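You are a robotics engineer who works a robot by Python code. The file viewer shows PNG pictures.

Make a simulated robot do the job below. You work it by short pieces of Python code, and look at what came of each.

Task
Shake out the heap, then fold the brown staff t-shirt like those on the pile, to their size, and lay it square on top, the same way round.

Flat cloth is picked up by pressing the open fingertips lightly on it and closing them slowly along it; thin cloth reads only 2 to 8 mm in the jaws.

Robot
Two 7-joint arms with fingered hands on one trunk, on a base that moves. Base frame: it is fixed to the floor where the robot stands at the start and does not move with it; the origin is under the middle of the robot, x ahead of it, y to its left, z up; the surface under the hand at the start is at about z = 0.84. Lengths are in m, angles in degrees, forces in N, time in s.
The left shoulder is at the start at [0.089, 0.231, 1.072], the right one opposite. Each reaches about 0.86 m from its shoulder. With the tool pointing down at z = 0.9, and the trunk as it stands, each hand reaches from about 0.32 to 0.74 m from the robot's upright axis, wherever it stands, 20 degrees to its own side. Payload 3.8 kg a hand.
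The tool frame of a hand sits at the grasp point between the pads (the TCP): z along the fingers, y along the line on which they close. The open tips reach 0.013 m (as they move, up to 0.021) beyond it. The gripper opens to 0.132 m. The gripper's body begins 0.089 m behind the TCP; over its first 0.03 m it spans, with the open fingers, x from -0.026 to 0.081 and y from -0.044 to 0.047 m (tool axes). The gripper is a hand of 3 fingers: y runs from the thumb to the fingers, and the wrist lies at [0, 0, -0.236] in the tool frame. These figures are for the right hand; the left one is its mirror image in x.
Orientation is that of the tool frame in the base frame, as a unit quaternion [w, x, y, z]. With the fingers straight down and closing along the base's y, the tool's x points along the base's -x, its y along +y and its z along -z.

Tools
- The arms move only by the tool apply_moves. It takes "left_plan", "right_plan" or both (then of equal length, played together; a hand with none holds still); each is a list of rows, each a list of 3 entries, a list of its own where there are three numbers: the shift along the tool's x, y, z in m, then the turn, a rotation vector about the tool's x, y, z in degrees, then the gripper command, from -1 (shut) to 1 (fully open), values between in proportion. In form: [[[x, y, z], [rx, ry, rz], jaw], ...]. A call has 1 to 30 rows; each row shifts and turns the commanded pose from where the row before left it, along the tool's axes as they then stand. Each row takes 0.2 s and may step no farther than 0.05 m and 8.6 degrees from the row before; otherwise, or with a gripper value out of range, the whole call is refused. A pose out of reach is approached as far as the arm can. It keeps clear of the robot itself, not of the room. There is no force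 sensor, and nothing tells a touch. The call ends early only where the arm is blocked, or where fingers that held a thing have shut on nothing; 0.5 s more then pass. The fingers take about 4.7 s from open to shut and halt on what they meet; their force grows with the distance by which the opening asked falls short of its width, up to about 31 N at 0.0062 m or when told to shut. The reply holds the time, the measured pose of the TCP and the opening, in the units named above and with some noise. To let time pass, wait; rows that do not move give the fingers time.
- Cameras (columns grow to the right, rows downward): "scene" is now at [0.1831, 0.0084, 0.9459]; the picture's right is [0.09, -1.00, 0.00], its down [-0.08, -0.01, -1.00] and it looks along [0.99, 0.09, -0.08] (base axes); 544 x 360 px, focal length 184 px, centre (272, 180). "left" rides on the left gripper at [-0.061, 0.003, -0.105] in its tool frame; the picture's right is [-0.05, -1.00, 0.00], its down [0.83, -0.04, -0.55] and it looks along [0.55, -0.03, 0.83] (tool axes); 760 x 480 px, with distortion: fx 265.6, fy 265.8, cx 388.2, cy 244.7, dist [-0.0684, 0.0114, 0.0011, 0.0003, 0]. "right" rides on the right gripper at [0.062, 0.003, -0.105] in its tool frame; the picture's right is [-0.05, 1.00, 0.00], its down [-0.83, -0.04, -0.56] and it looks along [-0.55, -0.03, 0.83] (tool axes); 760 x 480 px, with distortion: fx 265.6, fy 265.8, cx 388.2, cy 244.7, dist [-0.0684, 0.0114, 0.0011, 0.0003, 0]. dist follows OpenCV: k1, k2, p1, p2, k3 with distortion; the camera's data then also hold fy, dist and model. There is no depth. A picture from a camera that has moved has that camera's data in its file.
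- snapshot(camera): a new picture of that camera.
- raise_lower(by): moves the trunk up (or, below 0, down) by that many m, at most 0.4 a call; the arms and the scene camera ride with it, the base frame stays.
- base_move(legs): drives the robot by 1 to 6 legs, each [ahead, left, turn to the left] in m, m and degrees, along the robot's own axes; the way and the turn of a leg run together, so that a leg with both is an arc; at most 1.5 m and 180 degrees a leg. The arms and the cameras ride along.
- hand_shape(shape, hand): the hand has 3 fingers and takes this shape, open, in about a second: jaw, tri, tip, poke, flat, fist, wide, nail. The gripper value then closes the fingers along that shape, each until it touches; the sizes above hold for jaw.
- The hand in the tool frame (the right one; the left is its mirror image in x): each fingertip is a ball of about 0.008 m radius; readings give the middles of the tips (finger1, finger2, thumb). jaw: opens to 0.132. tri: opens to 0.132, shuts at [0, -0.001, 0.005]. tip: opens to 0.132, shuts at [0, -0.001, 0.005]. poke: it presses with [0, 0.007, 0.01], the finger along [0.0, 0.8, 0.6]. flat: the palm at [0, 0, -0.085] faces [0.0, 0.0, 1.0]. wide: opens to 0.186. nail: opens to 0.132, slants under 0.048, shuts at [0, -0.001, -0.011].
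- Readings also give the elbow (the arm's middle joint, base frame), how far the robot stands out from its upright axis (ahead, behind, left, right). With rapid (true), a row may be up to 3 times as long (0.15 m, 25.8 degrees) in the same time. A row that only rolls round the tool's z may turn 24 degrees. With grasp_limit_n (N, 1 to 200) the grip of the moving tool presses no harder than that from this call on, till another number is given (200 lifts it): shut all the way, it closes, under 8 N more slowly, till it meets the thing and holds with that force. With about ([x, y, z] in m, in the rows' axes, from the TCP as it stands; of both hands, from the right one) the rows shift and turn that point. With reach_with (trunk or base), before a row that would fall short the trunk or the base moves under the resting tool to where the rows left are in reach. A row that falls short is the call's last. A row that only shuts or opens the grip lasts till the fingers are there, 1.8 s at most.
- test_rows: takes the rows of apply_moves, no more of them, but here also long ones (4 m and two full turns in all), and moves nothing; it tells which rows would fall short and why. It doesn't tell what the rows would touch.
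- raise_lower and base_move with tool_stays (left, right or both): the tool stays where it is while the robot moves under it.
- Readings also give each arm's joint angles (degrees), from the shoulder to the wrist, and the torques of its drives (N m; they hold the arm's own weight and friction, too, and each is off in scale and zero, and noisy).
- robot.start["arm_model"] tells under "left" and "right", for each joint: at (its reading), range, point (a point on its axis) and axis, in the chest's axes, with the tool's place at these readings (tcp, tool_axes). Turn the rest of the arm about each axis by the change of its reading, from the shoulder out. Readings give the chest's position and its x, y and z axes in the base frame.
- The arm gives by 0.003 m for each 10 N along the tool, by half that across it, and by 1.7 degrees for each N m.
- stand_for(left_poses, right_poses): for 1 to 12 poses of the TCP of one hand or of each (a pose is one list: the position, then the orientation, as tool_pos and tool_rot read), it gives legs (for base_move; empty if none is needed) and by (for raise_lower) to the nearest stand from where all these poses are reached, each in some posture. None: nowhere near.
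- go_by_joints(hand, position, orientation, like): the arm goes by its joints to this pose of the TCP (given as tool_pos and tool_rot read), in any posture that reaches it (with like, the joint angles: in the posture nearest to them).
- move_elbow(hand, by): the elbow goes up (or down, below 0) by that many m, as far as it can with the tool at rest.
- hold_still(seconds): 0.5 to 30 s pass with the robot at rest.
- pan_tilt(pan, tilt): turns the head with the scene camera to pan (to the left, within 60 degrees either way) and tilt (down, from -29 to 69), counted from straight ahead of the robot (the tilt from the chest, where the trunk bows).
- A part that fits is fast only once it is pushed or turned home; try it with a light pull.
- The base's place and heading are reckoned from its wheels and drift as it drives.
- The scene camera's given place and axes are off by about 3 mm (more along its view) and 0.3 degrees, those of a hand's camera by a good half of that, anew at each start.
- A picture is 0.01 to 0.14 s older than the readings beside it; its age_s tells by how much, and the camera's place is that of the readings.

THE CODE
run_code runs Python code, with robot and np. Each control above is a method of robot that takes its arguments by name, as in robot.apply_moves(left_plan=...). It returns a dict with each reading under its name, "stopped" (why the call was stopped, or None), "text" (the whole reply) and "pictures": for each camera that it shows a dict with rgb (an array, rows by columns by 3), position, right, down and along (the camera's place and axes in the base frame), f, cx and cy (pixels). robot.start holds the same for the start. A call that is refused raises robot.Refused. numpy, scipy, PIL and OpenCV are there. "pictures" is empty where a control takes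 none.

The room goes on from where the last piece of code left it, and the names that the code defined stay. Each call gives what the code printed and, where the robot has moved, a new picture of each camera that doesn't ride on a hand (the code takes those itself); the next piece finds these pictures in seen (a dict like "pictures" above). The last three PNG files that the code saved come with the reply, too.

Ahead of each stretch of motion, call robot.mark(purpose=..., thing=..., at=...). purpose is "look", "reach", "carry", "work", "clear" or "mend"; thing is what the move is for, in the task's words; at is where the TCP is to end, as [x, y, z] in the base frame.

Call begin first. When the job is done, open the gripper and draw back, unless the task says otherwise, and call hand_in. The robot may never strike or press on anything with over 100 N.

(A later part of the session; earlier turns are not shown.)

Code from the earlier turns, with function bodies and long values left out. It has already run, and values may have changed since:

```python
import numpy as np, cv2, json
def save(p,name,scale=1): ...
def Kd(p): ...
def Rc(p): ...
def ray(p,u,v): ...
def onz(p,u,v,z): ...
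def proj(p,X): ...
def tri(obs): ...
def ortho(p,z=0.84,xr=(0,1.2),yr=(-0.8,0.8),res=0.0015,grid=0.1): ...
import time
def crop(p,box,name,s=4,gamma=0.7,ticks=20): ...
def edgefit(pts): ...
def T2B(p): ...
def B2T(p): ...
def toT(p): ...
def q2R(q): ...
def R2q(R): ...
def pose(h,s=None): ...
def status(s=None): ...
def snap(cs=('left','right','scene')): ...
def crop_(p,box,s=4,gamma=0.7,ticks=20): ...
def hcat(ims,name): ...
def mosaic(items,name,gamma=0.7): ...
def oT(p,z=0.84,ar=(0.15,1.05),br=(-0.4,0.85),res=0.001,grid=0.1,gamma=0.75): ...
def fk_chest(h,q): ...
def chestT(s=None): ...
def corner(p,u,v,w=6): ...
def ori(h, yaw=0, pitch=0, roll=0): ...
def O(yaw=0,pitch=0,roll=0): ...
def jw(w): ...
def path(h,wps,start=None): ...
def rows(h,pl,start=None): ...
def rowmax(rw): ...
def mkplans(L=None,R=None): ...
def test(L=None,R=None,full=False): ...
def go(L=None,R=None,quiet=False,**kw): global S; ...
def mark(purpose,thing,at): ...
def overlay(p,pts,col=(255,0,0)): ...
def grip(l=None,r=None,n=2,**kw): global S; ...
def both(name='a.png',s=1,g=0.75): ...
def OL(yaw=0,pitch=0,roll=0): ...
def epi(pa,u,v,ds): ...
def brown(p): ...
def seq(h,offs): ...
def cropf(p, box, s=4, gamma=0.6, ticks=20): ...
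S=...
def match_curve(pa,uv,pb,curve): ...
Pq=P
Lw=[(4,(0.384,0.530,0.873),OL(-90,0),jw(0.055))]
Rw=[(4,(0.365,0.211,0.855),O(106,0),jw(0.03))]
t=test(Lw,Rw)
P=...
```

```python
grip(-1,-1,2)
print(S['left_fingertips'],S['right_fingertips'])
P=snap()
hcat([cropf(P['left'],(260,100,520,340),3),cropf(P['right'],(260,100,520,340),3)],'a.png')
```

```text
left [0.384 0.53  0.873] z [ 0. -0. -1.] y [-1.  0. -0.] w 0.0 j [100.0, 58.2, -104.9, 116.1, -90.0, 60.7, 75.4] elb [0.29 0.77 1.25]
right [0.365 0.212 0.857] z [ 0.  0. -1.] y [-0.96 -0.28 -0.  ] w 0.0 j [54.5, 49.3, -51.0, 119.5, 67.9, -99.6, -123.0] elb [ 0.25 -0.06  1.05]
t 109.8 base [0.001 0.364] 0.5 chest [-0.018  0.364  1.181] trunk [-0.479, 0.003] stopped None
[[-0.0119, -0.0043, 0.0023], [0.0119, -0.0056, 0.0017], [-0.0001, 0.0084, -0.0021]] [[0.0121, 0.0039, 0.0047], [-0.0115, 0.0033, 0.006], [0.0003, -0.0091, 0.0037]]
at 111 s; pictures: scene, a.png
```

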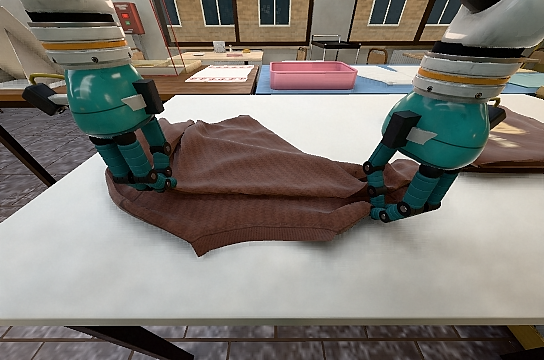

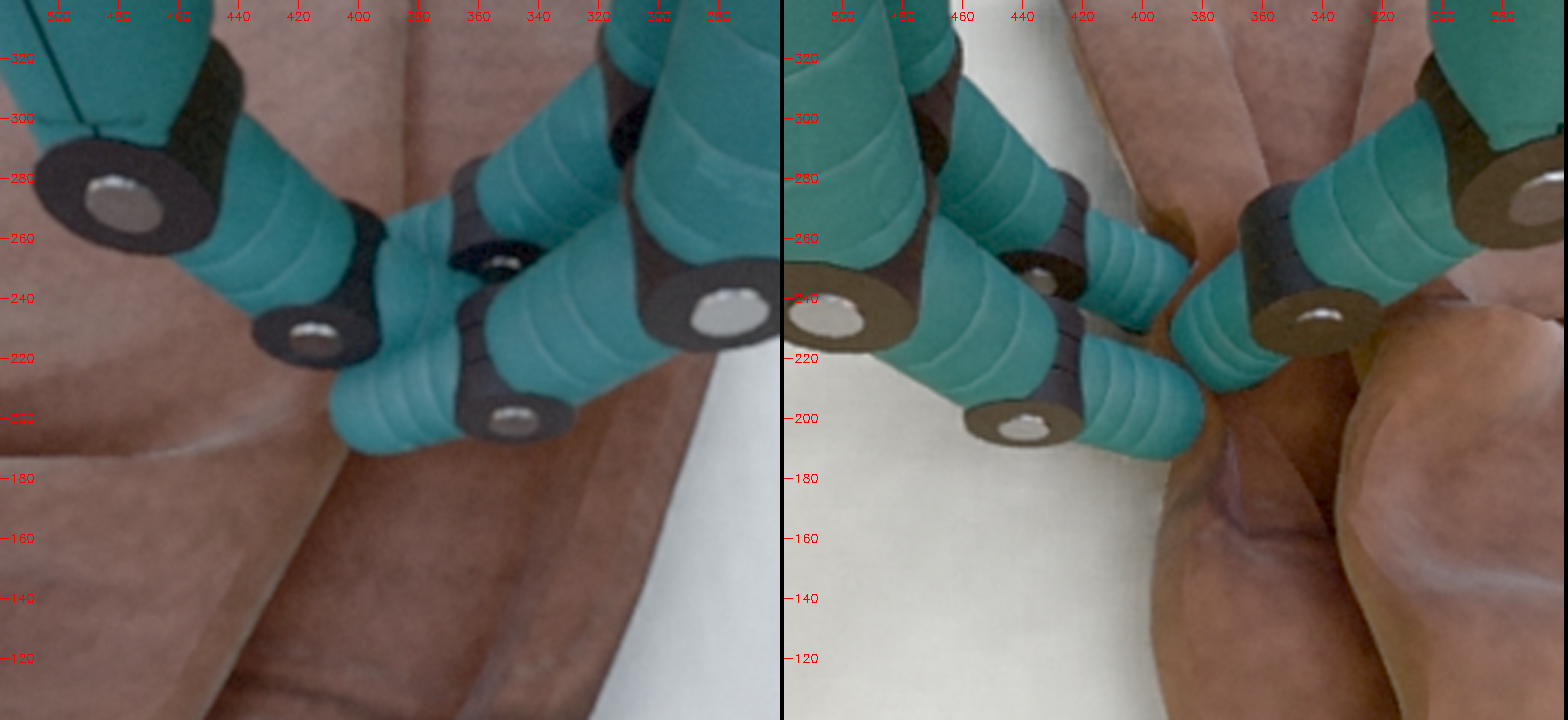

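```python
print('L edge',[onz(P['left'],u,v,0.851).round(3) for u,v in [(335,60),(317,120),(298,170),(283,220)]])
print('L seam',[onz(P['left'],u,v,0.851).round(3) for u,v in [(440,113),(400,107),(365,98)]])
print('L fold',[onz(P['left'],u,v,0.856).round(3) for u,v in [(450,100),(425,150),(405,185),(385,290)]])
print('scene',[onz(P['scene'],u,v,0.851).round(3) for u,v in [(108,192),(130,214),(160,228),(190,243),(198,256),(335,240),(372,212)]])
hcat([cropf(P['left'],(260,0,560,260),3),crop_(P['scene'],(80,150,280,280),4,0.55)],'a.png')
```

```text
L edge [array([0.359, 0.596, 0.851]), array([0.35 , 0.573, 0.851]), array([0.338, 0.549, 0.851]), array([0.326, 0.521, 0.851])]
L seam [array([0.404, 0.578, 0.851]), array([0.386, 0.579, 0.851]), array([0.371, 0.582, 0.851])]
L fold [array([0.407, 0.584, 0.856]), array([0.399, 0.563, 0.856]), array([0.391, 0.546, 0.856]), array([0.384, 0.476, 0.856])]
scene [array([0.394, 0.623, 0.851]), array([0.351, 0.563, 0.851]), array([0.329, 0.511, 0.851]), array([0.309, 0.465, 0.851]), array([0.293, 0.451, 0.851]), array([0.315, 0.292, 0.851]), array([0.359, 0.23 , 0.851])]
at 111 s; pictures: a.png
```

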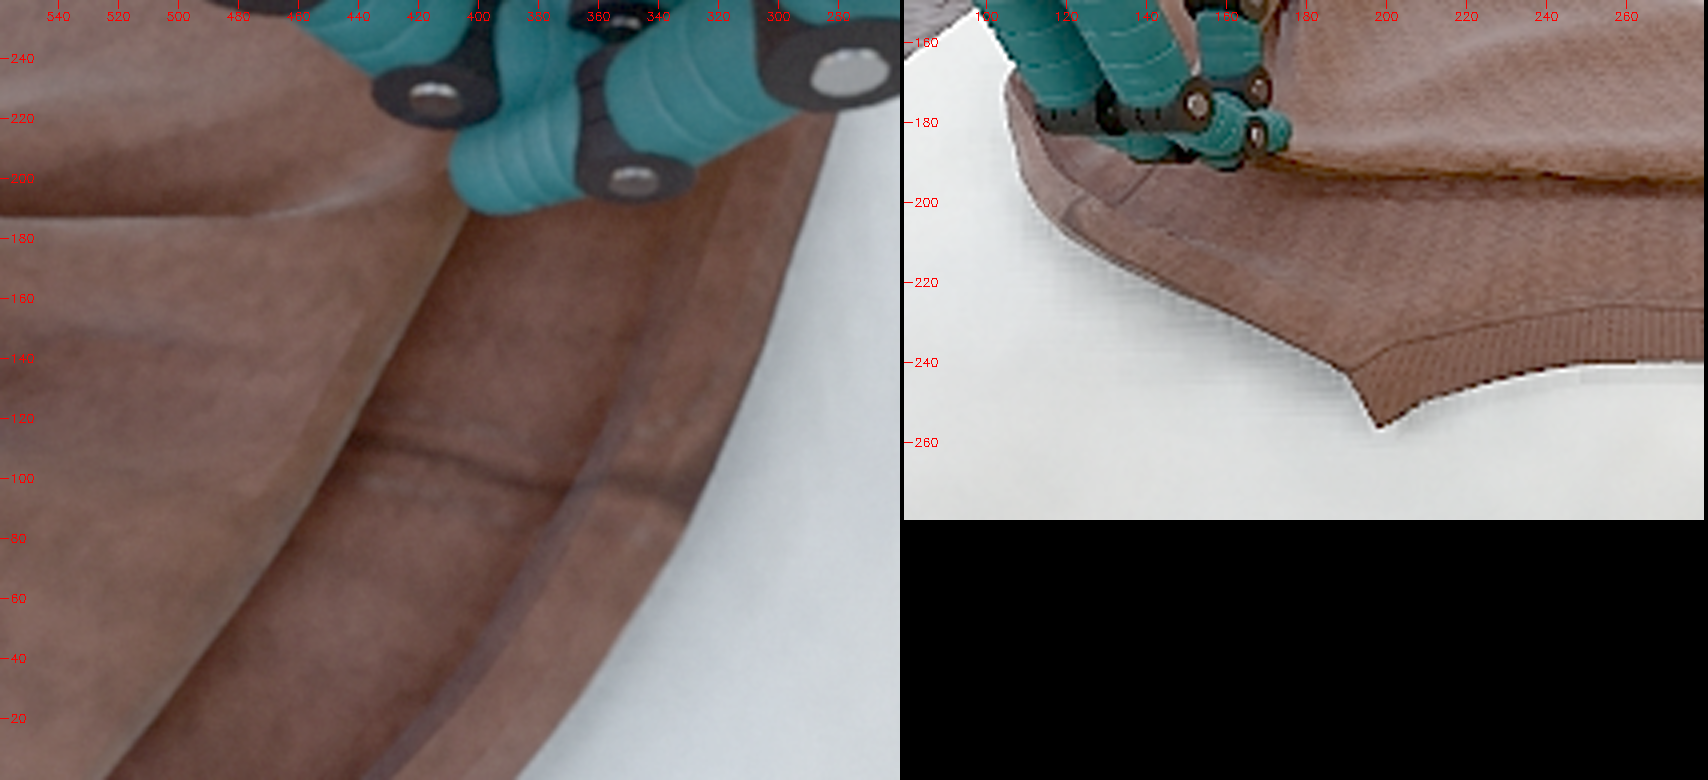

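```python
print(tri([(P['left'],329,94),(P['scene'],119,204)]))
Lw=[(4,(0.372,0.54,0.89),OL(-102,0),jw(0.034)),(4,(0.353,0.553,0.88),OL(-115,0),None),(2,(0.353,0.553,0.856),None,None)]
t=test(Lw)
if 'every row is in reach' in t:
    mark("mend","left shoulder of the t-shirt",(0.353,0.553,0.856))
    go(Lw)
    Pa=snap(('left',))
    grip(l=-1,n=2)
    print(S['left_fingertips'],S['right_fingertips'])
    P=snap()
    hcat([cropf(Pa['left'],(260,100,520,340),3),cropf(P['left'],(260,100,520,340),3)],'a.png')
```

```text
(array([0.36 , 0.582, 0.86 ]), [0.002709513310967637, 0.002709513310967433])
left 10 (np.float64(0.0147), np.float64(3.3))
every row is in reach
left fingertips at the last pose, as now bent (base frame): [[0.538, 0.398, 0.856], [0.521, 0.381, 0.856], [0.523, 0.396, 0.86]]
left [0.352 0.553 0.856] z [ 0.  0. -1.] y [-0.91  0.42  0.  ] w 0.0351 j [97.5, 62.2, -107.3, 122.5, -96.1, 58.7, 54.2] elb [0.27 0.8  1.25]
right [0.365 0.212 0.857] z [ 0.  0. -1.] y [-0.96 -0.28 -0.  ] w 0.0 j [54.3, 49.2, -51.2, 119.2, 67.9, -99.5, -123.2] elb [ 0.25 -0.06  1.05]
t 114.9 base [0.001 0.364] 0.5 chest [-0.019  0.364  1.182] trunk [-0.479, 0.003] stopped None
["left joints allow a turn about the tool's z of: [220.0, -120.0]"]
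left [0.352 0.553 0.856] z [ 0. -0. -1.] y [-0.91  0.42 -0.  ] w 0.0 j [97.6, 62.3, -107.3, 122.5, -96.1, 58.7, 54.3] elb [0.27 0.8  1.25]
right [0.364 0.212 0.857] z [ 0.  0. -1.] y [-0.96 -0.28 -0.  ] w 0.0 j [54.3, 49.2, -51.2, 119.2, 67.9, -99.5, -123.2] elb [ 0.25 -0.06  1.05]
t 117.5 base [0.001 0.364] 0.5 chest [-0.019  0.364  1.182] trunk [-0.479, 0.003] stopped None
[[-0.0116, 0.0043, 0.0054], [0.0124, 0.0022, 0.0047], [-0.0003, -0.0072, 0.0039]] [[0.0121, 0.0039, 0.0047], [-0.0115, 0.0033, 0.006], [0.0003, -0.0091, 0.0037]]
at 118 s; pictures: scene, a.png
```

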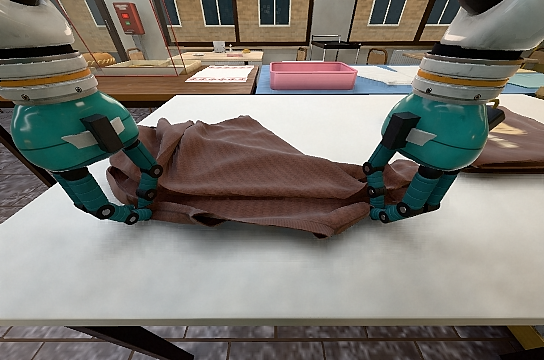

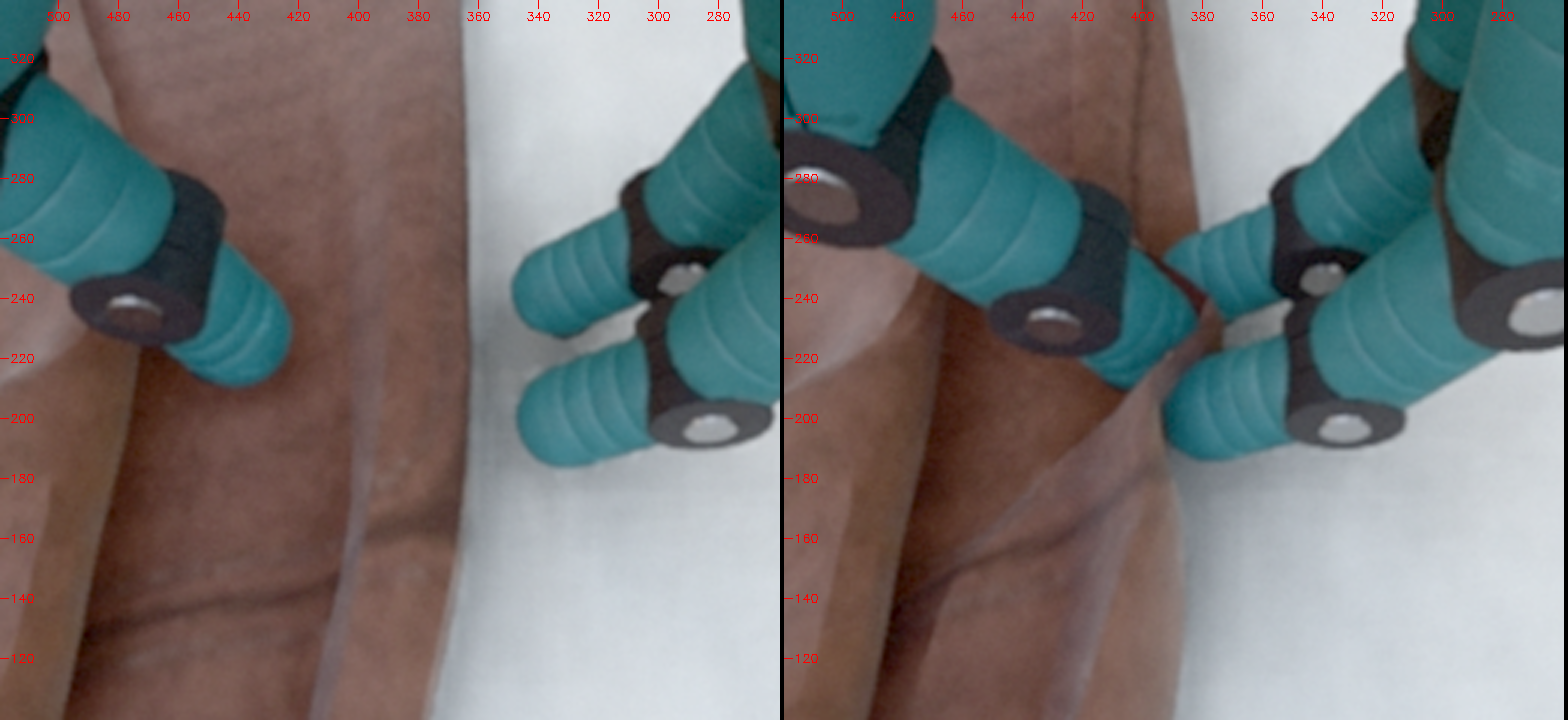

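```python
Lw=[(5,(0.40,0.554,0.99),OL(-70,12,40),None),(14,(0.62,0.557,1.48),OL(-25,72,60),None)]
Rw=[(5,(0.40,0.212,0.99),O(65,12,-38),None),(14,(0.62,0.213,1.48),O(25,72,-60),None)]
t=test(Lw,Rw)
if 'every row is in reach' in t:
    mark("work","shake out the t-shirt",(0.62,0.557,1.48))
    go(Lw,Rw)
    S=robot.pan_tilt(pan=0,tilt=0)
    P=snap()
    mosaic([(P['scene'],(100,0,444,330),3)],'a.png',0.6)
    hcat([crop_(P['left'],(0,0,760,480),1,0.7,0)[::-1,::-1],crop_(P['right'],(0,0,760,480),1,0.6,0)[::-1,::-1]],'b.png')
```

```text
left 19 (np.float64(0.0452), np.float64(4.7))
right 19 (np.float64(0.046), np.float64(4.6))
every row is in reach
left fingertips at the last pose, as now bent (base frame): [[0.783, 0.305, 1.469], [0.772, 0.288, 1.482], [0.782, 0.299, 1.484]]
right fingertips at the last pose, as now bent (base frame): [[0.656, -0.028, 1.469], [0.659, -0.007, 1.48], [0.66, -0.024, 1.486]]
left [0.621 0.553 1.48 ] z [ 0.86 -0.4  -0.31] y [-0.46 -0.33 -0.83] w 0.0 j [130.0, 70.1, -79.9, 74.2, -78.2, 49.9, 45.2] elb [0.21 0.79 1.39]
right [0.619 0.21  1.48 ] z [ 0.87  0.4  -0.3 ] y [-0.45  0.34 -0.83] w 0.0 j [104.2, 52.5, -25.2, 76.6, 64.7, -77.9, -131.9] elb [ 0.3  -0.01  1.31]
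t 122.9 base [0.001 0.364] 0.5 chest [-0.019  0.364  1.182] trunk [-0.479, 0.003] stopped None
["left joints allow a turn about the tool's z of: [210.0, -130.0]", "right joints allow a turn about the tool's z of: [360.0, -40.0]"]
at 125 s; pictures: scene, a.png, b.png
```

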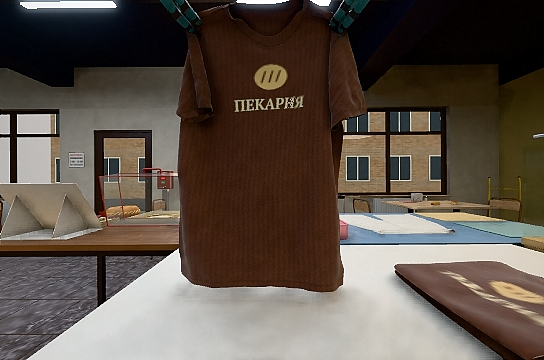

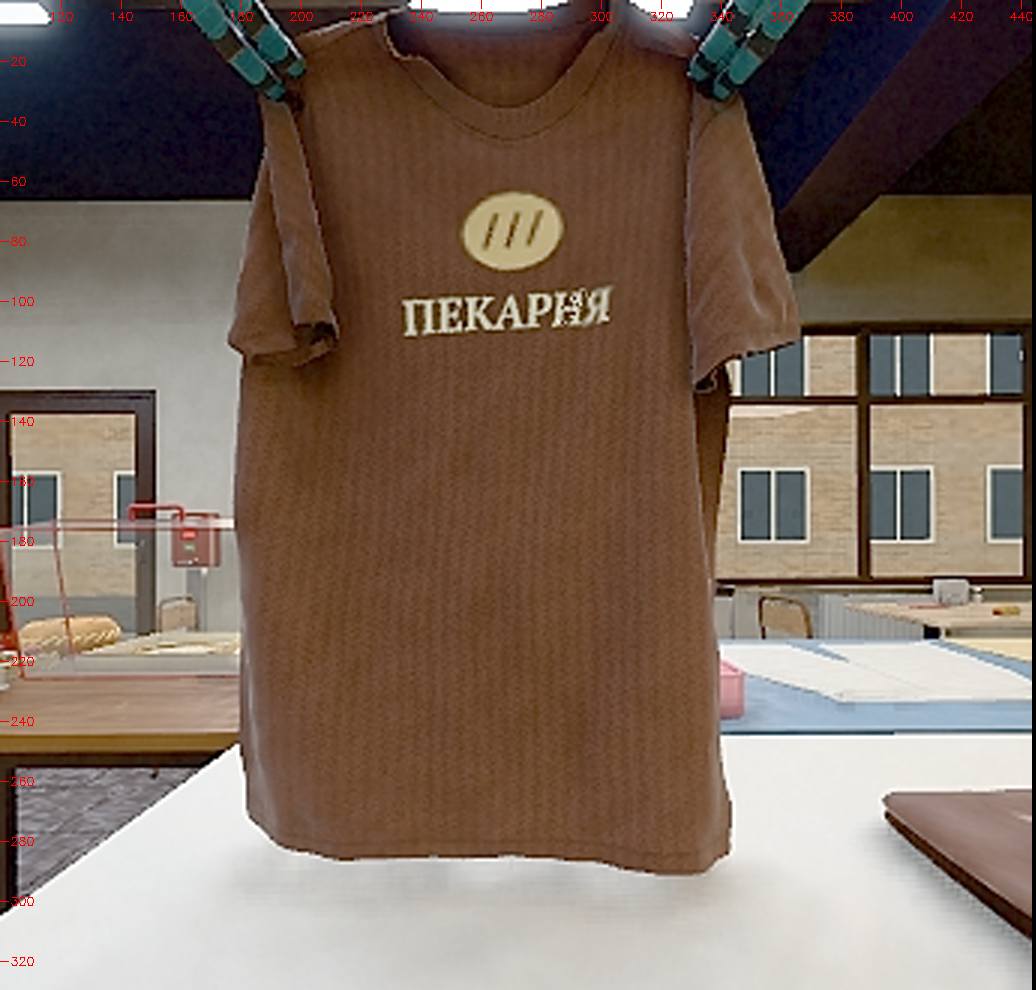

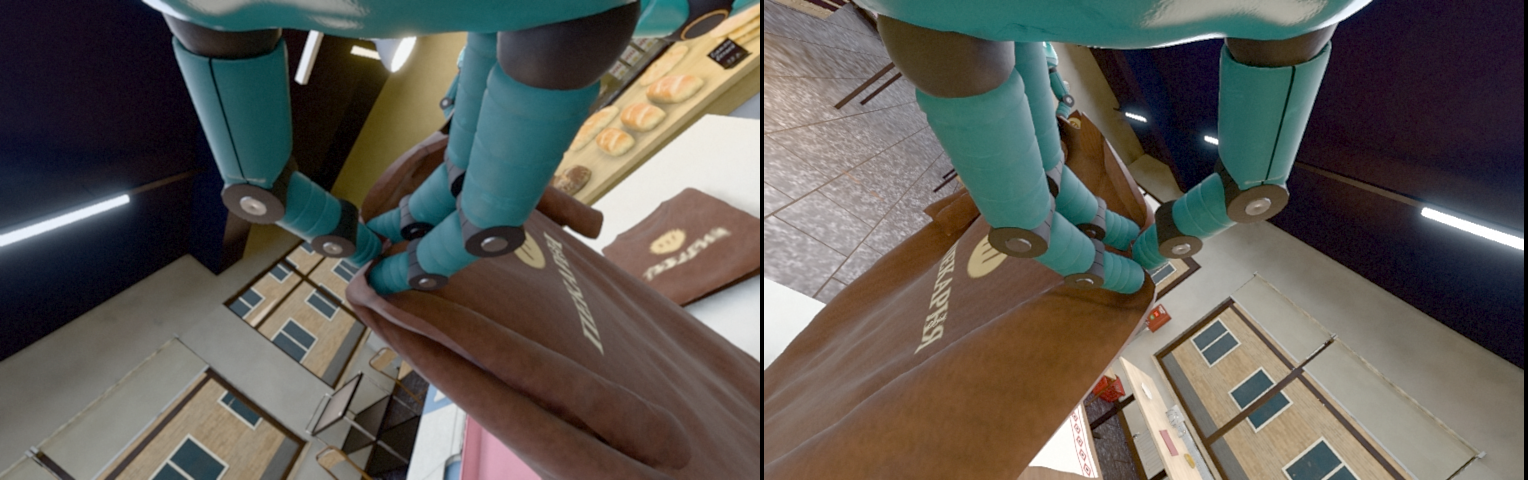

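```python
Phang=P
def chain(traj,L=0.62,N=31,drag=0.3,damp=0.0,mu=0.6,T=None,z0=0.845):
    # traj: (n+1,2) hand a,z at 0.2 s steps
    dt=0.002; ts=np.arange(len(traj))*0.2; T=T or ts[-1]+0.8
    tt=np.arange(0,T,dt); h=np.stack([np.interp(tt-0.1,ts,traj[:,i]) for i in (0,1)],1)
    k=np.ones(100)/100; hs=np.stack([np.convolve(np.r_[np.full(99,h[0,i]),h[:,i]],k,'valid') for i in (0,1)],1)
    l=L/N; x=np.stack([np.full(N+1,traj[0,0]),traj[0,1]-l*np.arange(N+1)],1); v=np.zeros_like(x); out=[]
    w=np.ones(N+1); w[0]=0
    for s in range(len(tt)):
        for sub in range(4):
            d=dt/4
            tg=np.gradient(x,axis=0); tg/=np.linalg.norm(tg,axis=1)[:,None]+1e-9; nr=np.stack([-tg[:,1],tg[:,0]],1); vn=(v*nr).sum(1)
            v[:,1]-=9.81*d; v-=d*(drag*8*np.abs(vn)*vn)[:,None]*nr+d*damp*v
            p=x+v*d; p[0]=hs[s]
            for par in (0,1,0,1):
                i=np.arange(par,N,2); e=p[i+1]-p[i]; n=np.linalg.norm(e,axis=1); c=((n-l)/n/(w[i]+w[i+1]))[:,None]*e
                p[i]+=w[i,None]*c; p[i+1]-=w[i+1,None]*c
            pen=np.maximum(z0-p[:,1],0); p[:,1]+=pen; dx=p[:,0]-x[:,0]; p[:,0]-=np.sign(dx)*np.minimum(np.abs(dx),mu*pen)
            v=(p-x)/d; x=p
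        if s%50==0: out.append(x.copy())
    return np.array(out)
tr=np.array([(0.60,1.51),(0.66,1.51),(0.73,1.51),(0.77,1.49),(0.76,1.44),(0.73,1.36),(0.69,1.28),(0.65,1.22)])
t0=time.time()
for drag,damp in [(0.0,0.0),(0.3,0),(0.6,1.0)]:
    o=chain(tr,drag=drag,damp=damp); print(drag,damp); print(np.c_[o[:,0],o[:,-1]].round(2)[4:20].T)
print(time.time()-t0)
```

```text
0.0 0.0
[[0.66 0.7  0.73 0.75 0.76 0.76 0.76 0.74 0.73 0.71 0.69 0.67 0.65 0.65 0.65 0.65]
 [1.51 1.51 1.51 1.5  1.49 1.46 1.44 1.4  1.36 1.32 1.28 1.25 1.23 1.22 1.22 1.22]
 [0.6  0.6  0.61 0.66 0.76 0.85 0.9  0.92 0.92 0.92 0.92 0.91 0.9  0.9  0.9  0.9 ]
 [0.89 0.9  0.9  0.89 0.87 0.85 0.85 0.84 0.84 0.84 0.84 0.84 0.84 0.84 0.84 0.84]]
0.3 0
[[0.66 0.7  0.73 0.75 0.76 0.76 0.76 0.74 0.73 0.71 0.69 0.67 0.65 0.65 0.65 0.65]
 [1.51 1.51 1.51 1.5  1.49 1.46 1.44 1.4  1.36 1.32 1.28 1.25 1.23 1.22 1.22 1.22]
 [0.6  0.6  0.61 0.65 0.73 0.8  0.83 0.83 0.83 0.83 0.83 0.83 0.83 0.83 0.83 0.83]
 [0.89 0.9  0.9  0.89 0.87 0.85 0.84 0.84 0.84 0.84 0.84 0.84 0.84 0.84 0.84 0.84]]
0.6 1.0
[[0.66 0.7  0.73 0.75 0.76 0.76 0.76 0.74 0.73 0.71 0.69 0.67 0.65 0.65 0.65 0.65]
 [1.51 1.51 1.51 1.5  1.49 1.46 1.44 1.4  1.36 1.32 1.28 1.25 1.23 1.22 1.22 1.22]
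 [0.6  0.6  0.61 0.64 0.69 0.74 0.76 0.76 0.76 0.76 0.76 0.76 0.76 0.76 0.76 0.76]
 [0.89 0.9  0.9  0.89 0.87 0.85 0.84 0.84 0.84 0.84 0.84 0.84 0.84 0.84 0.84 0.84]]
1.6175823211669922
at 125 s; pictures: none, as the robot has not moved
```

```python
cands={
'A':[(0.62,1.48),(0.58,1.50),(0.52,1.52),(0.49,1.53),(0.54,1.53),(0.65,1.53),(0.74,1.52),(0.78,1.49),(0.78,1.44),(0.76,1.37),(0.73,1.30),(0.69,1.24)],
'B':[(0.62,1.48),(0.57,1.50),(0.50,1.52),(0.46,1.53),(0.53,1.53),(0.66,1.53),(0.76,1.51),(0.79,1.46),(0.77,1.38),(0.74,1.30),(0.70,1.24)],
'C':[(0.62,1.48),(0.57,1.50),(0.50,1.52),(0.46,1.53),(0.53,1.53),(0.67,1.53),(0.78,1.50),(0.78,1.42),(0.75,1.33),(0.71,1.25)],
}
for k,tr in cands.items():
    for drag,damp in [(0.05,0.0),(0.3,0.2),(0.6,0.5),(0.0,1.5)]:
        o=chain(np.array(tr),drag=drag,damp=damp); tip=o[:,-1]; i=np.argmax(tip[:,1]<0.846)
        print(k,drag,damp,'touch t',i*0.1,'a',tip[i,0].round(2),'max',tip[:,0].max().round(2),'end',tip[-1,0].round(2),'far',o[-1,:,0].max().round(2))
Lw=[(3,(0.79,0.553,1.46),OL(-12,92,60),None)]; Rw=[(3,(0.79,0.21,1.46),O(12,92,-60),None)]
t=test([(6,(0.46,0.553,1.53),OL(-25,80,60),None),(8,(0.78,0.553,1.50),OL(-15,92,60),None),(2,(0.79,0.553,1.46),None,None)],[(6,(0.46,0.21,1.53),O(25,80,-60),None),(8,(0.78,0.21,1.50),O(15,92,-60),None),(2,(0.79,0.21,1.46),None,None)])
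```

```text
A 0.05 0.0 touch t 2.1 a 1.01 max 1.1 end 0.88 far 0.88
A 0.3 0.2 touch t 1.9000000000000001 a 0.92 max 0.92 end 0.9 far 0.94
A 0.6 0.5 touch t 1.7000000000000002 a 0.77 max 0.8 end 0.79 far 0.87
A 0.0 1.5 touch t 1.9000000000000001 a 0.97 max 0.97 end 0.94 far 0.94
B 0.05 0.0 touch t 2.0 a 1.1 max 1.15 end 0.89 far 0.89
B 0.3 0.2 touch t 1.7000000000000002 a 0.83 max 0.85 end 0.84 far 0.92
B 0.6 0.5 touch t 1.7000000000000002 a 0.72 max 0.73 end 0.73 far 0.87
B 0.0 1.5 touch t 1.7000000000000002 a 0.89 max 0.92 end 0.88 far 0.94
C 0.05 0.0 touch t 1.5 a 0.75 max 1.15 end 0.89 far 0.89
C 0.3 0.2 touch t 1.7000000000000002 a 0.78 max 0.8 end 0.77 far 0.89
C 0.6 0.5 touch t 1.7000000000000002 a 0.68 max 0.68 end 0.68 far 0.84
C 0.0 1.5 touch t 1.7000000000000002 a 0.85 max 0.87 end 0.83 far 0.91
left 16 (np.float64(0.0576), np.float64(2.0))
right 16 (np.float64(0.0576), np.float64(2.0))
every row is in reach
left fingertips at the last pose, as now bent (base frame): [[0.944, 0.245, 1.45], [0.931, 0.23, 1.464], [0.938, 0.242, 1.464]]
right fingertips at the last pose, as now bent (base frame): [[0.818, -0.089, 1.45], [0.82, -0.069, 1.463], [0.817, -0.085, 1.466]]
at 127 s; pictures: scene
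```

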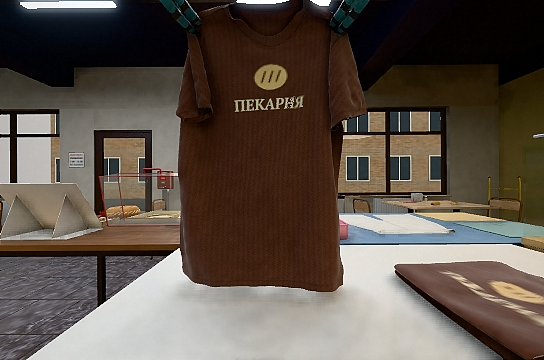

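```python
base_=[(0.62,1.48),(0.58,1.50),(0.52,1.52),(0.49,1.53),(0.54,1.53),(0.65,1.53),(0.74,1.52)]
cands={
'D':base_+[(0.78,1.50),(0.78,1.48),(0.78,1.42),(0.76,1.34),(0.73,1.27),(0.69,1.22)],
'E':base_+[(0.78,1.50),(0.76,1.48),(0.76,1.40),(0.75,1.32),(0.72,1.26),(0.68,1.21)],
'F':base_[:-1]+[(0.76,1.52),(0.78,1.50),(0.78,1.47),(0.78,1.38),(0.76,1.31),(0.73,1.25),(0.69,1.20)],
}
for k,tr in cands.items():
    for drag,damp in [(0.05,0.0),(0.3,0.2),(0.6,0.5),(0.0,1.5)]:
        o=chain(np.array(tr),drag=drag,damp=damp); tip=o[:,-1]; i=np.argmax(tip[:,1]<0.846)
        print(k,drag,damp,'touch t',round(i*0.1,1),'a',tip[i,0].round(2),'max',tip[:,0].max().round(2),'end',tip[-1,0].round(2),'far',o[-1,:,0].max().round(2))
```

```text
D 0.05 0.0 touch t 2.2 a 0.93 max 1.11 end 0.88 far 0.88
D 0.3 0.2 touch t 2.0 a 0.96 max 0.96 end 0.95 far 0.95
D 0.6 0.5 touch t 2.0 a 0.87 max 0.87 end 0.87 far 0.91
D 0.0 1.5 touch t 2.1 a 0.98 max 1.0 end 0.96 far 0.96
E 0.05 0.0 touch t 2.1 a 0.99 max 1.11 end 0.88 far 0.88
E 0.3 0.2 touch t 2.0 a 0.97 max 0.97 end 0.94 far 0.94
E 0.6 0.5 touch t 2.0 a 0.87 max 0.87 end 0.87 far 0.91
E 0.0 1.5 touch t 2.1 a 0.97 max 1.0 end 0.95 far 0.95
F 0.05 0.0 touch t 2.1 a 1.02 max 1.14 end 0.91 far 0.91
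F 0.3 0.2 touch t 2.0 a 0.99 max 0.99 end 0.98 far 0.98
F 0.6 0.5 touch t 1.8 a 0.84 max 0.86 end 0.86 far 0.9
F 0.0 1.5 touch t 2.0 a 1.02 max 1.03 end 1.0 far 1.0
at 127 s; pictures: none, as the robot has not moved
```

```python
mark("work","lay out the t-shirt",(0.69,0.657,1.21))
S=robot.base_move(legs=[[0,0.11,0]]); status()
tr=base_[1:-1]+[(0.75,1.52),(0.78,1.50),(0.775,1.475),(0.77,1.39),(0.755,1.315),(0.725,1.255),(0.69,1.21)]
pit=[75,79,82,85,88,91,92,92,84,74,64,55]; yw=[24,23,22,20,18,16,15,15,17,19,22,25]
Lp=[(np.array([a,0.657,z]),OL(-y,p,60),-1) for (a,z),p,y in zip(tr,pit,yw)]
Rp=[(np.array([a,0.314,z]),O(y,p,-60),-1) for (a,z),p,y in zip(tr,pit,yw)]
t=test(Lp,Rp)
if 'every row is in reach' in t:
    go(Lp,Rp,rapid=True)
    S=robot.pan_tilt(pan=0,tilt=15)
    P=snap()
    mosaic([(P['scene'],(130,40,414,250),4)],'a.png',0.6)
    hcat([crop_(P['left'],(0,0,760,480),1,0.7,0)[::-1,::-1],crop_(P['right'],(0,0,760,480),1,0.6,0)[::-1,::-1]],'b.png')
```

```text
left [0.62  0.669 1.479] z [ 0.86 -0.41 -0.31] y [-0.46 -0.33 -0.83] w 0.0 j [129.9, 70.1, -79.9, 74.3, -78.3, 49.8, 45.3] elb [0.2  0.9  1.39]
right [0.619 0.327 1.479] z [ 0.86  0.4  -0.31] y [-0.45  0.34 -0.82] w 0.0 j [104.3, 52.4, -25.2, 76.2, 64.9, -78.3, -131.8] elb [0.3  0.1  1.31]
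t 128.7 base [-0.005  0.476] 1.0 chest [-0.02   0.479  1.182] trunk [-0.479, 0.002] stopped None
left 12 (np.float64(0.11), np.float64(10.4))
right 12 (np.float64(0.11), np.float64(10.4))
every row is in reach
left fingertips at the last pose, as now bent (base frame): [[0.881, 0.378, 1.198], [0.872, 0.359, 1.211], [0.881, 0.37, 1.212]]
right fingertips at the last pose, as now bent (base frame): [[0.755, 0.042, 1.199], [0.761, 0.063, 1.209], [0.763, 0.047, 1.213]]
left [0.69  0.655 1.21 ] z [ 0.74 -0.34 -0.57] y [-0.66 -0.24 -0.71] w 0.0 j [111.9, 63.9, -89.3, 79.3, -84.3, 39.4, 49.3] elb [0.26 0.89 1.32]
right [0.69  0.312 1.21 ] z [ 0.74  0.34 -0.57] y [-0.66  0.25 -0.71] w 0.0 j [81.7, 50.8, -32.9, 80.4, 64.1, -69.5, -134.1] elb [0.31 0.08 1.19]
t 132.1 base [-0.005  0.476] 1.0 chest [-0.02   0.477  1.182] trunk [-0.479, 0.002] stopped None
["left joints allow a turn about the tool's z of: [220.0, -170.0]", "right joints allow a turn about the tool's z of: [360.0, -40.0]"]
at 134 s; pictures: scene, a.png, b.png
```

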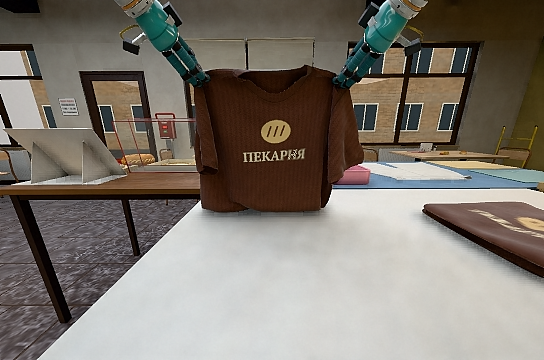

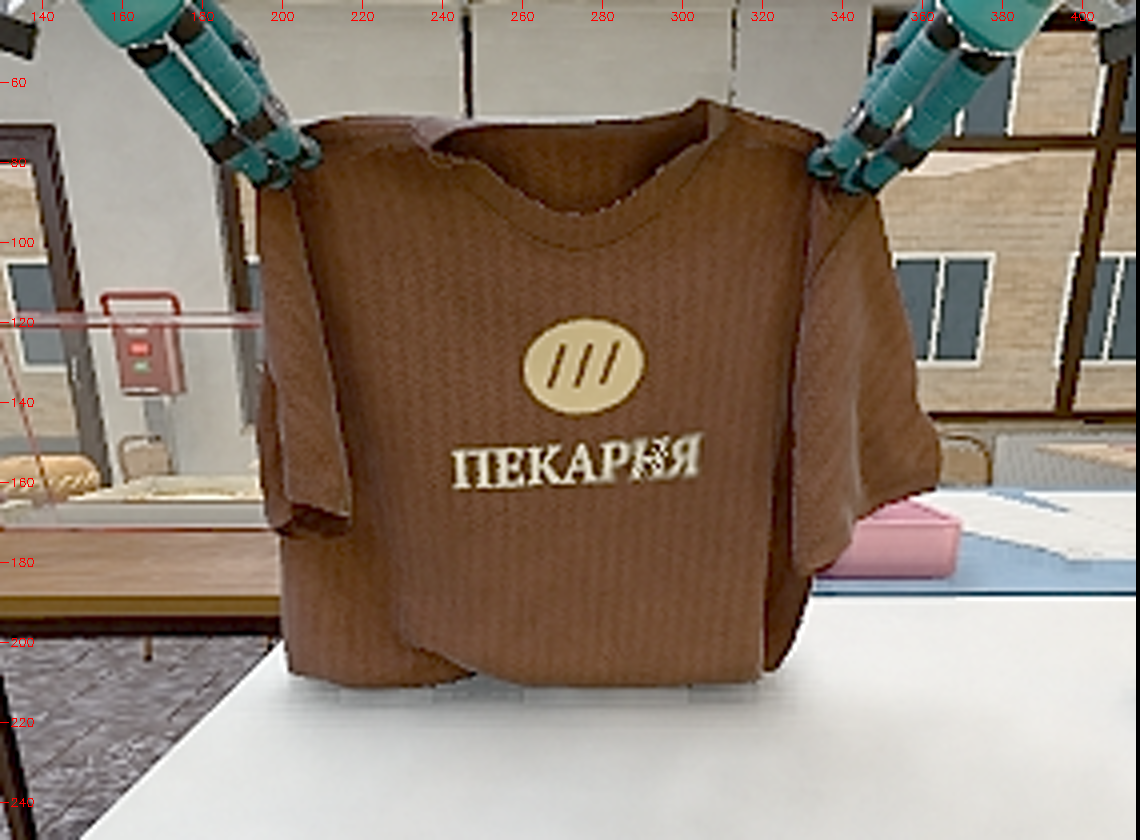

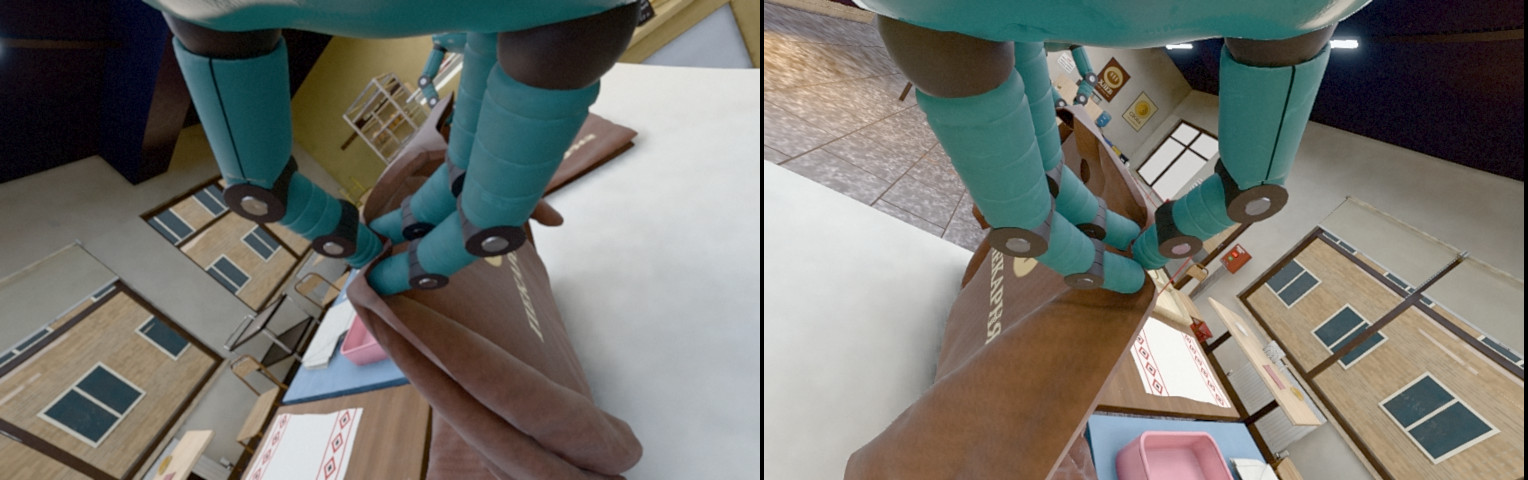

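```python
print([onz(P['left'],u,v,0.845).round(3) for u,v in [(327,74),(329,0),(300,70)]],[onz(P['right'],u,v,0.845).round(3) for u,v in [(440,55),(430,20),(427,0)]])
Lw=[(11,(0.57,0.657,1.13),OL(-135,0),None)]
Rw=[(11,(0.57,0.314,1.13),O(135,0),None)]
t=test(Lw,Rw)
if 'every row is in reach' in t:
    mark("work","lay out the t-shirt",(0.57,0.657,1.13))
    go(Lw,Rw)
    P=snap()
    mosaic([(P['scene'],(110,60,434,270),4)],'a.png',0.6)
    hcat([crop_(P['left'],(0,0,760,480),1,0.7,0)[::-1,::-1],crop_(P['right'],(0,0,760,480),1,0.6,0)[::-1,::-1]],'b.png')
```

```text
[array([0.959, 0.521, 0.845]), array([0.945, 0.632, 0.845]), array([0.901, 0.534, 0.845])] [array([0.976, 0.418, 0.845]), array([0.986, 0.363, 0.845]), array([0.986, 0.336, 0.845])]
left 11 (np.float64(0.0131), np.float64(6.6))
right 11 (np.float64(0.0131), np.float64(6.6))
right hand would fall short: row 8, 9, 10, 11 (row 8: joint 7 at its end (1 is at the shoulder); short by 0.005 m and 3.0 degrees; another posture of the arm reaches the last pose; with reach_with the robot looks for a place from which the rows are in reach)
left fingertips at the last pose, as now bent (base frame): [[0.773, 0.426, 1.124], [0.752, 0.414, 1.125], [0.767, 0.411, 1.127]]
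right fingertips at the last pose, as now bent (base frame): [[0.646, 0.082, 1.125], [0.636, 0.104, 1.124], [0.651, 0.097, 1.126]]
at 136 s; pictures: scene
```

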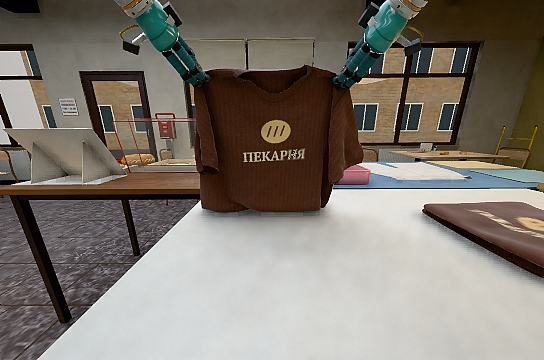

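```python
Lw=[(11,(0.53,0.657,1.12),OL(-135,0),None)]
Rw=[(11,(0.53,0.314,1.12),O(126,0),None)]
t=test(Lw,Rw)
if 'every row is in reach' in t:
    mark("work","lay out the t-shirt",(0.53,0.657,1.12))
    go(Lw,Rw)
    P=snap()
    mosaic([(P['scene'],(90,60,454,300),4)],'a.png',0.6)
    hcat([crop_(P['left'],(0,0,760,480),1,0.7,0)[::-1,::-1],crop_(P['right'],(0,0,760,480),1,0.6,0)[::-1,::-1]],'b.png')
```

```text
left 11 (np.float64(0.0167), np.float64(6.6))
right 11 (np.float64(0.0167), np.float64(6.2))
every row is in reach
left fingertips at the last pose, as now bent (base frame): [[0.736, 0.44, 1.114], [0.715, 0.428, 1.115], [0.729, 0.425, 1.117]]
right fingertips at the last pose, as now bent (base frame): [[0.606, 0.095, 1.115], [0.6, 0.118, 1.114], [0.614, 0.11, 1.116]]
left [0.531 0.658 1.12 ] z [ 0. -0. -1.] y [-0.71  0.71 -0.  ] w 0.0 j [114.9, 52.5, -90.1, 72.2, -66.3, 92.6, -3.5] elb [0.29 0.83 1.33]
right [0.53  0.313 1.12 ] z [ 0.  0. -1.] y [-0.81 -0.59 -0.  ] w 0.0 j [99.3, 48.9, -60.5, 73.1, 95.5, -107.6, -167.9] elb [0.32 0.12 1.26]
t 138.6 base [-0.005  0.476] 1.0 chest [-0.02   0.476  1.182] trunk [-0.479, 0.002] stopped None
["left joints allow a turn about the tool's z of: [170.0, -190.0]", "right joints allow a turn about the tool's z of: [340.0, 0.0]"]
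at 139 s; pictures: scene, a.png, b.png
```

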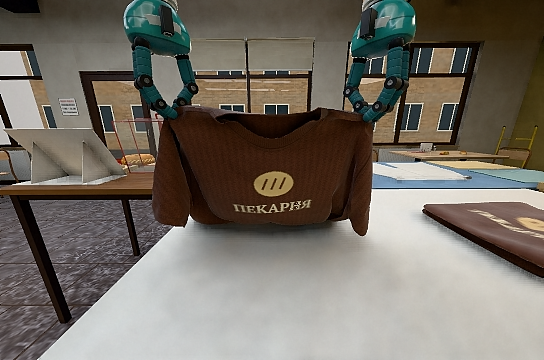

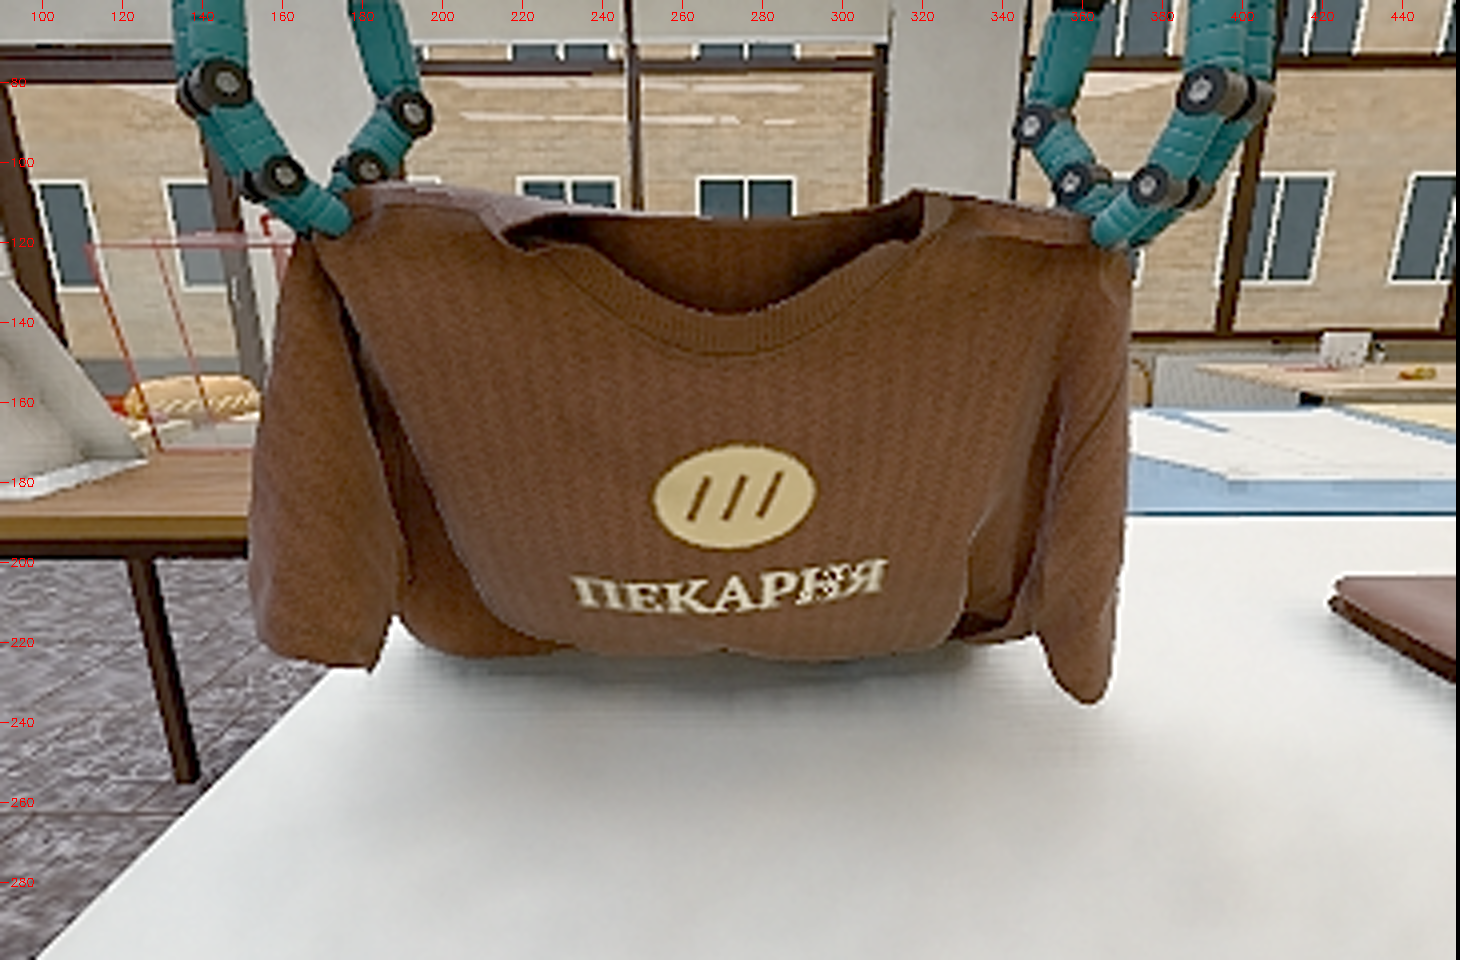

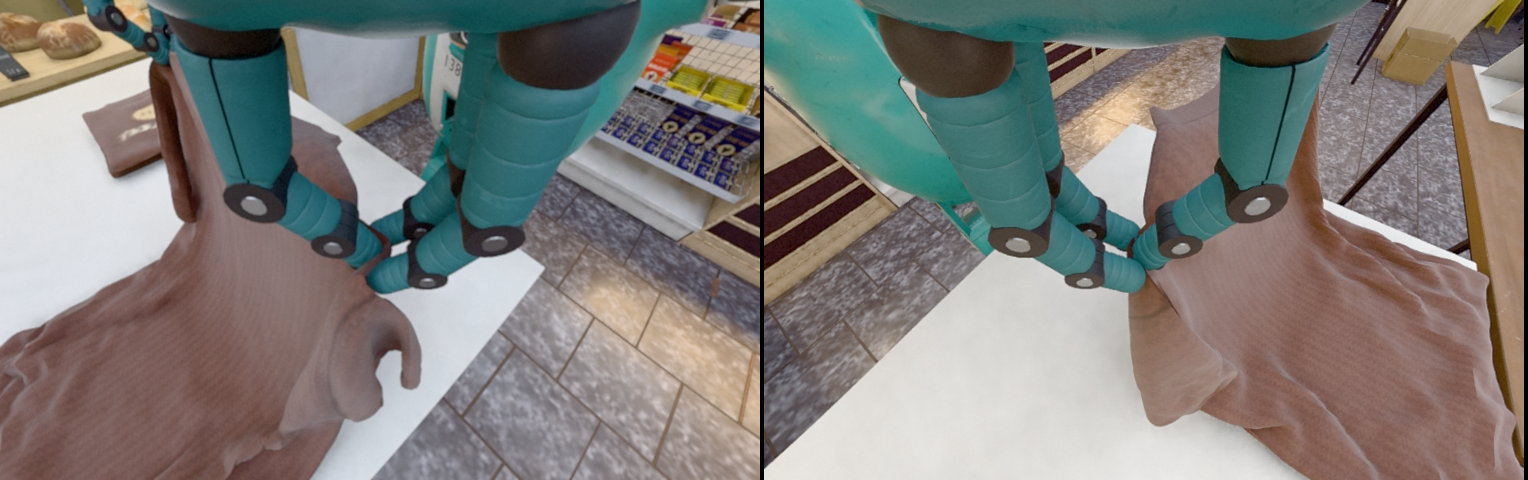

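```python
hcat([oT(P['left'],0.85,(0.4,1.05),(0.15,0.85),0.001,0.1,0.6),oT(P['right'],0.85,(0.4,1.05),(0.15,0.85),0.001,0.1,0.6)],'a.png')
```

```text
at 139 s; pictures: a.png
```

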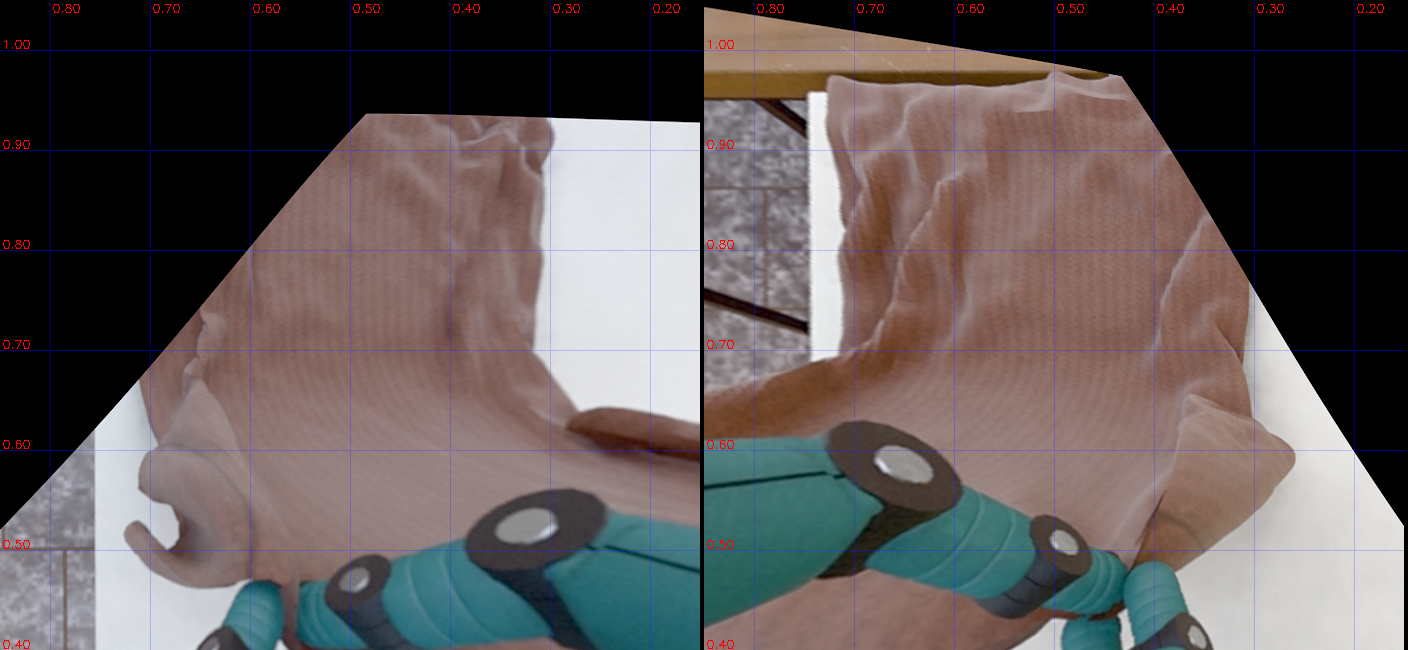

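```python
Lw=[(6,(0.44,0.657,0.98),OL(-132,0),None),(5,(0.36,0.657,0.885),OL(-30,16,88),None),(3,(0.305,0.657,0.868),OL(-35,22,68),None)]
Rw=[(6,(0.44,0.313,0.98),O(130,0),None),(5,(0.36,0.312,0.885),O(30,16,-88),None),(3,(0.305,0.311,0.868),O(35,22,-68),None)]
t=test(Lw,Rw)
if 'every row is in reach' in t:
    mark("work","lay out the t-shirt",(0.305,0.657,0.868))
    go(Lw,Rw)
    S=robot.pan_tilt(pan=0,tilt=42)
    P=snap()
    mosaic([(P['scene'],(20,70,524,320),3)],'a.png',0.6)
    hcat([crop_(P['left'],(0,0,760,480),1,0.7,0)[::-1,::-1],crop_(P['right'],(0,0,760,480),1,0.6,0)[::-1,::-1]],'b.png')
```

```text
left 14 (np.float64(0.0292), np.float64(5.5))
right 14 (np.float64(0.0292), np.float64(5.5))
left hand would fall short: row 14 (row 14: joint 4 at its end (1 is at the shoulder); short by 0.007 m and 2.0 degrees; another posture of the arm reaches the last pose; with reach_with the robot looks for a place from which the rows are in reach)
right hand would fall short: row 14 (row 14: joint 4 at its end (1 is at the shoulder); short by 0.007 m and 2.0 degrees; the last pose is in reach with the trunk moved by -0.3 m; with reach_with the robot looks for a place from which the rows are in reach)
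left fingertips at the last pose, as now bent (base frame): [[0.52, 0.519, 0.859], [0.507, 0.498, 0.864], [0.52, 0.505, 0.867]]
right fingertips at the last pose, as now bent (base frame): [[0.392, 0.174, 0.86], [0.395, 0.197, 0.863], [0.403, 0.184, 0.867]]
at 141 s; pictures: scene
```

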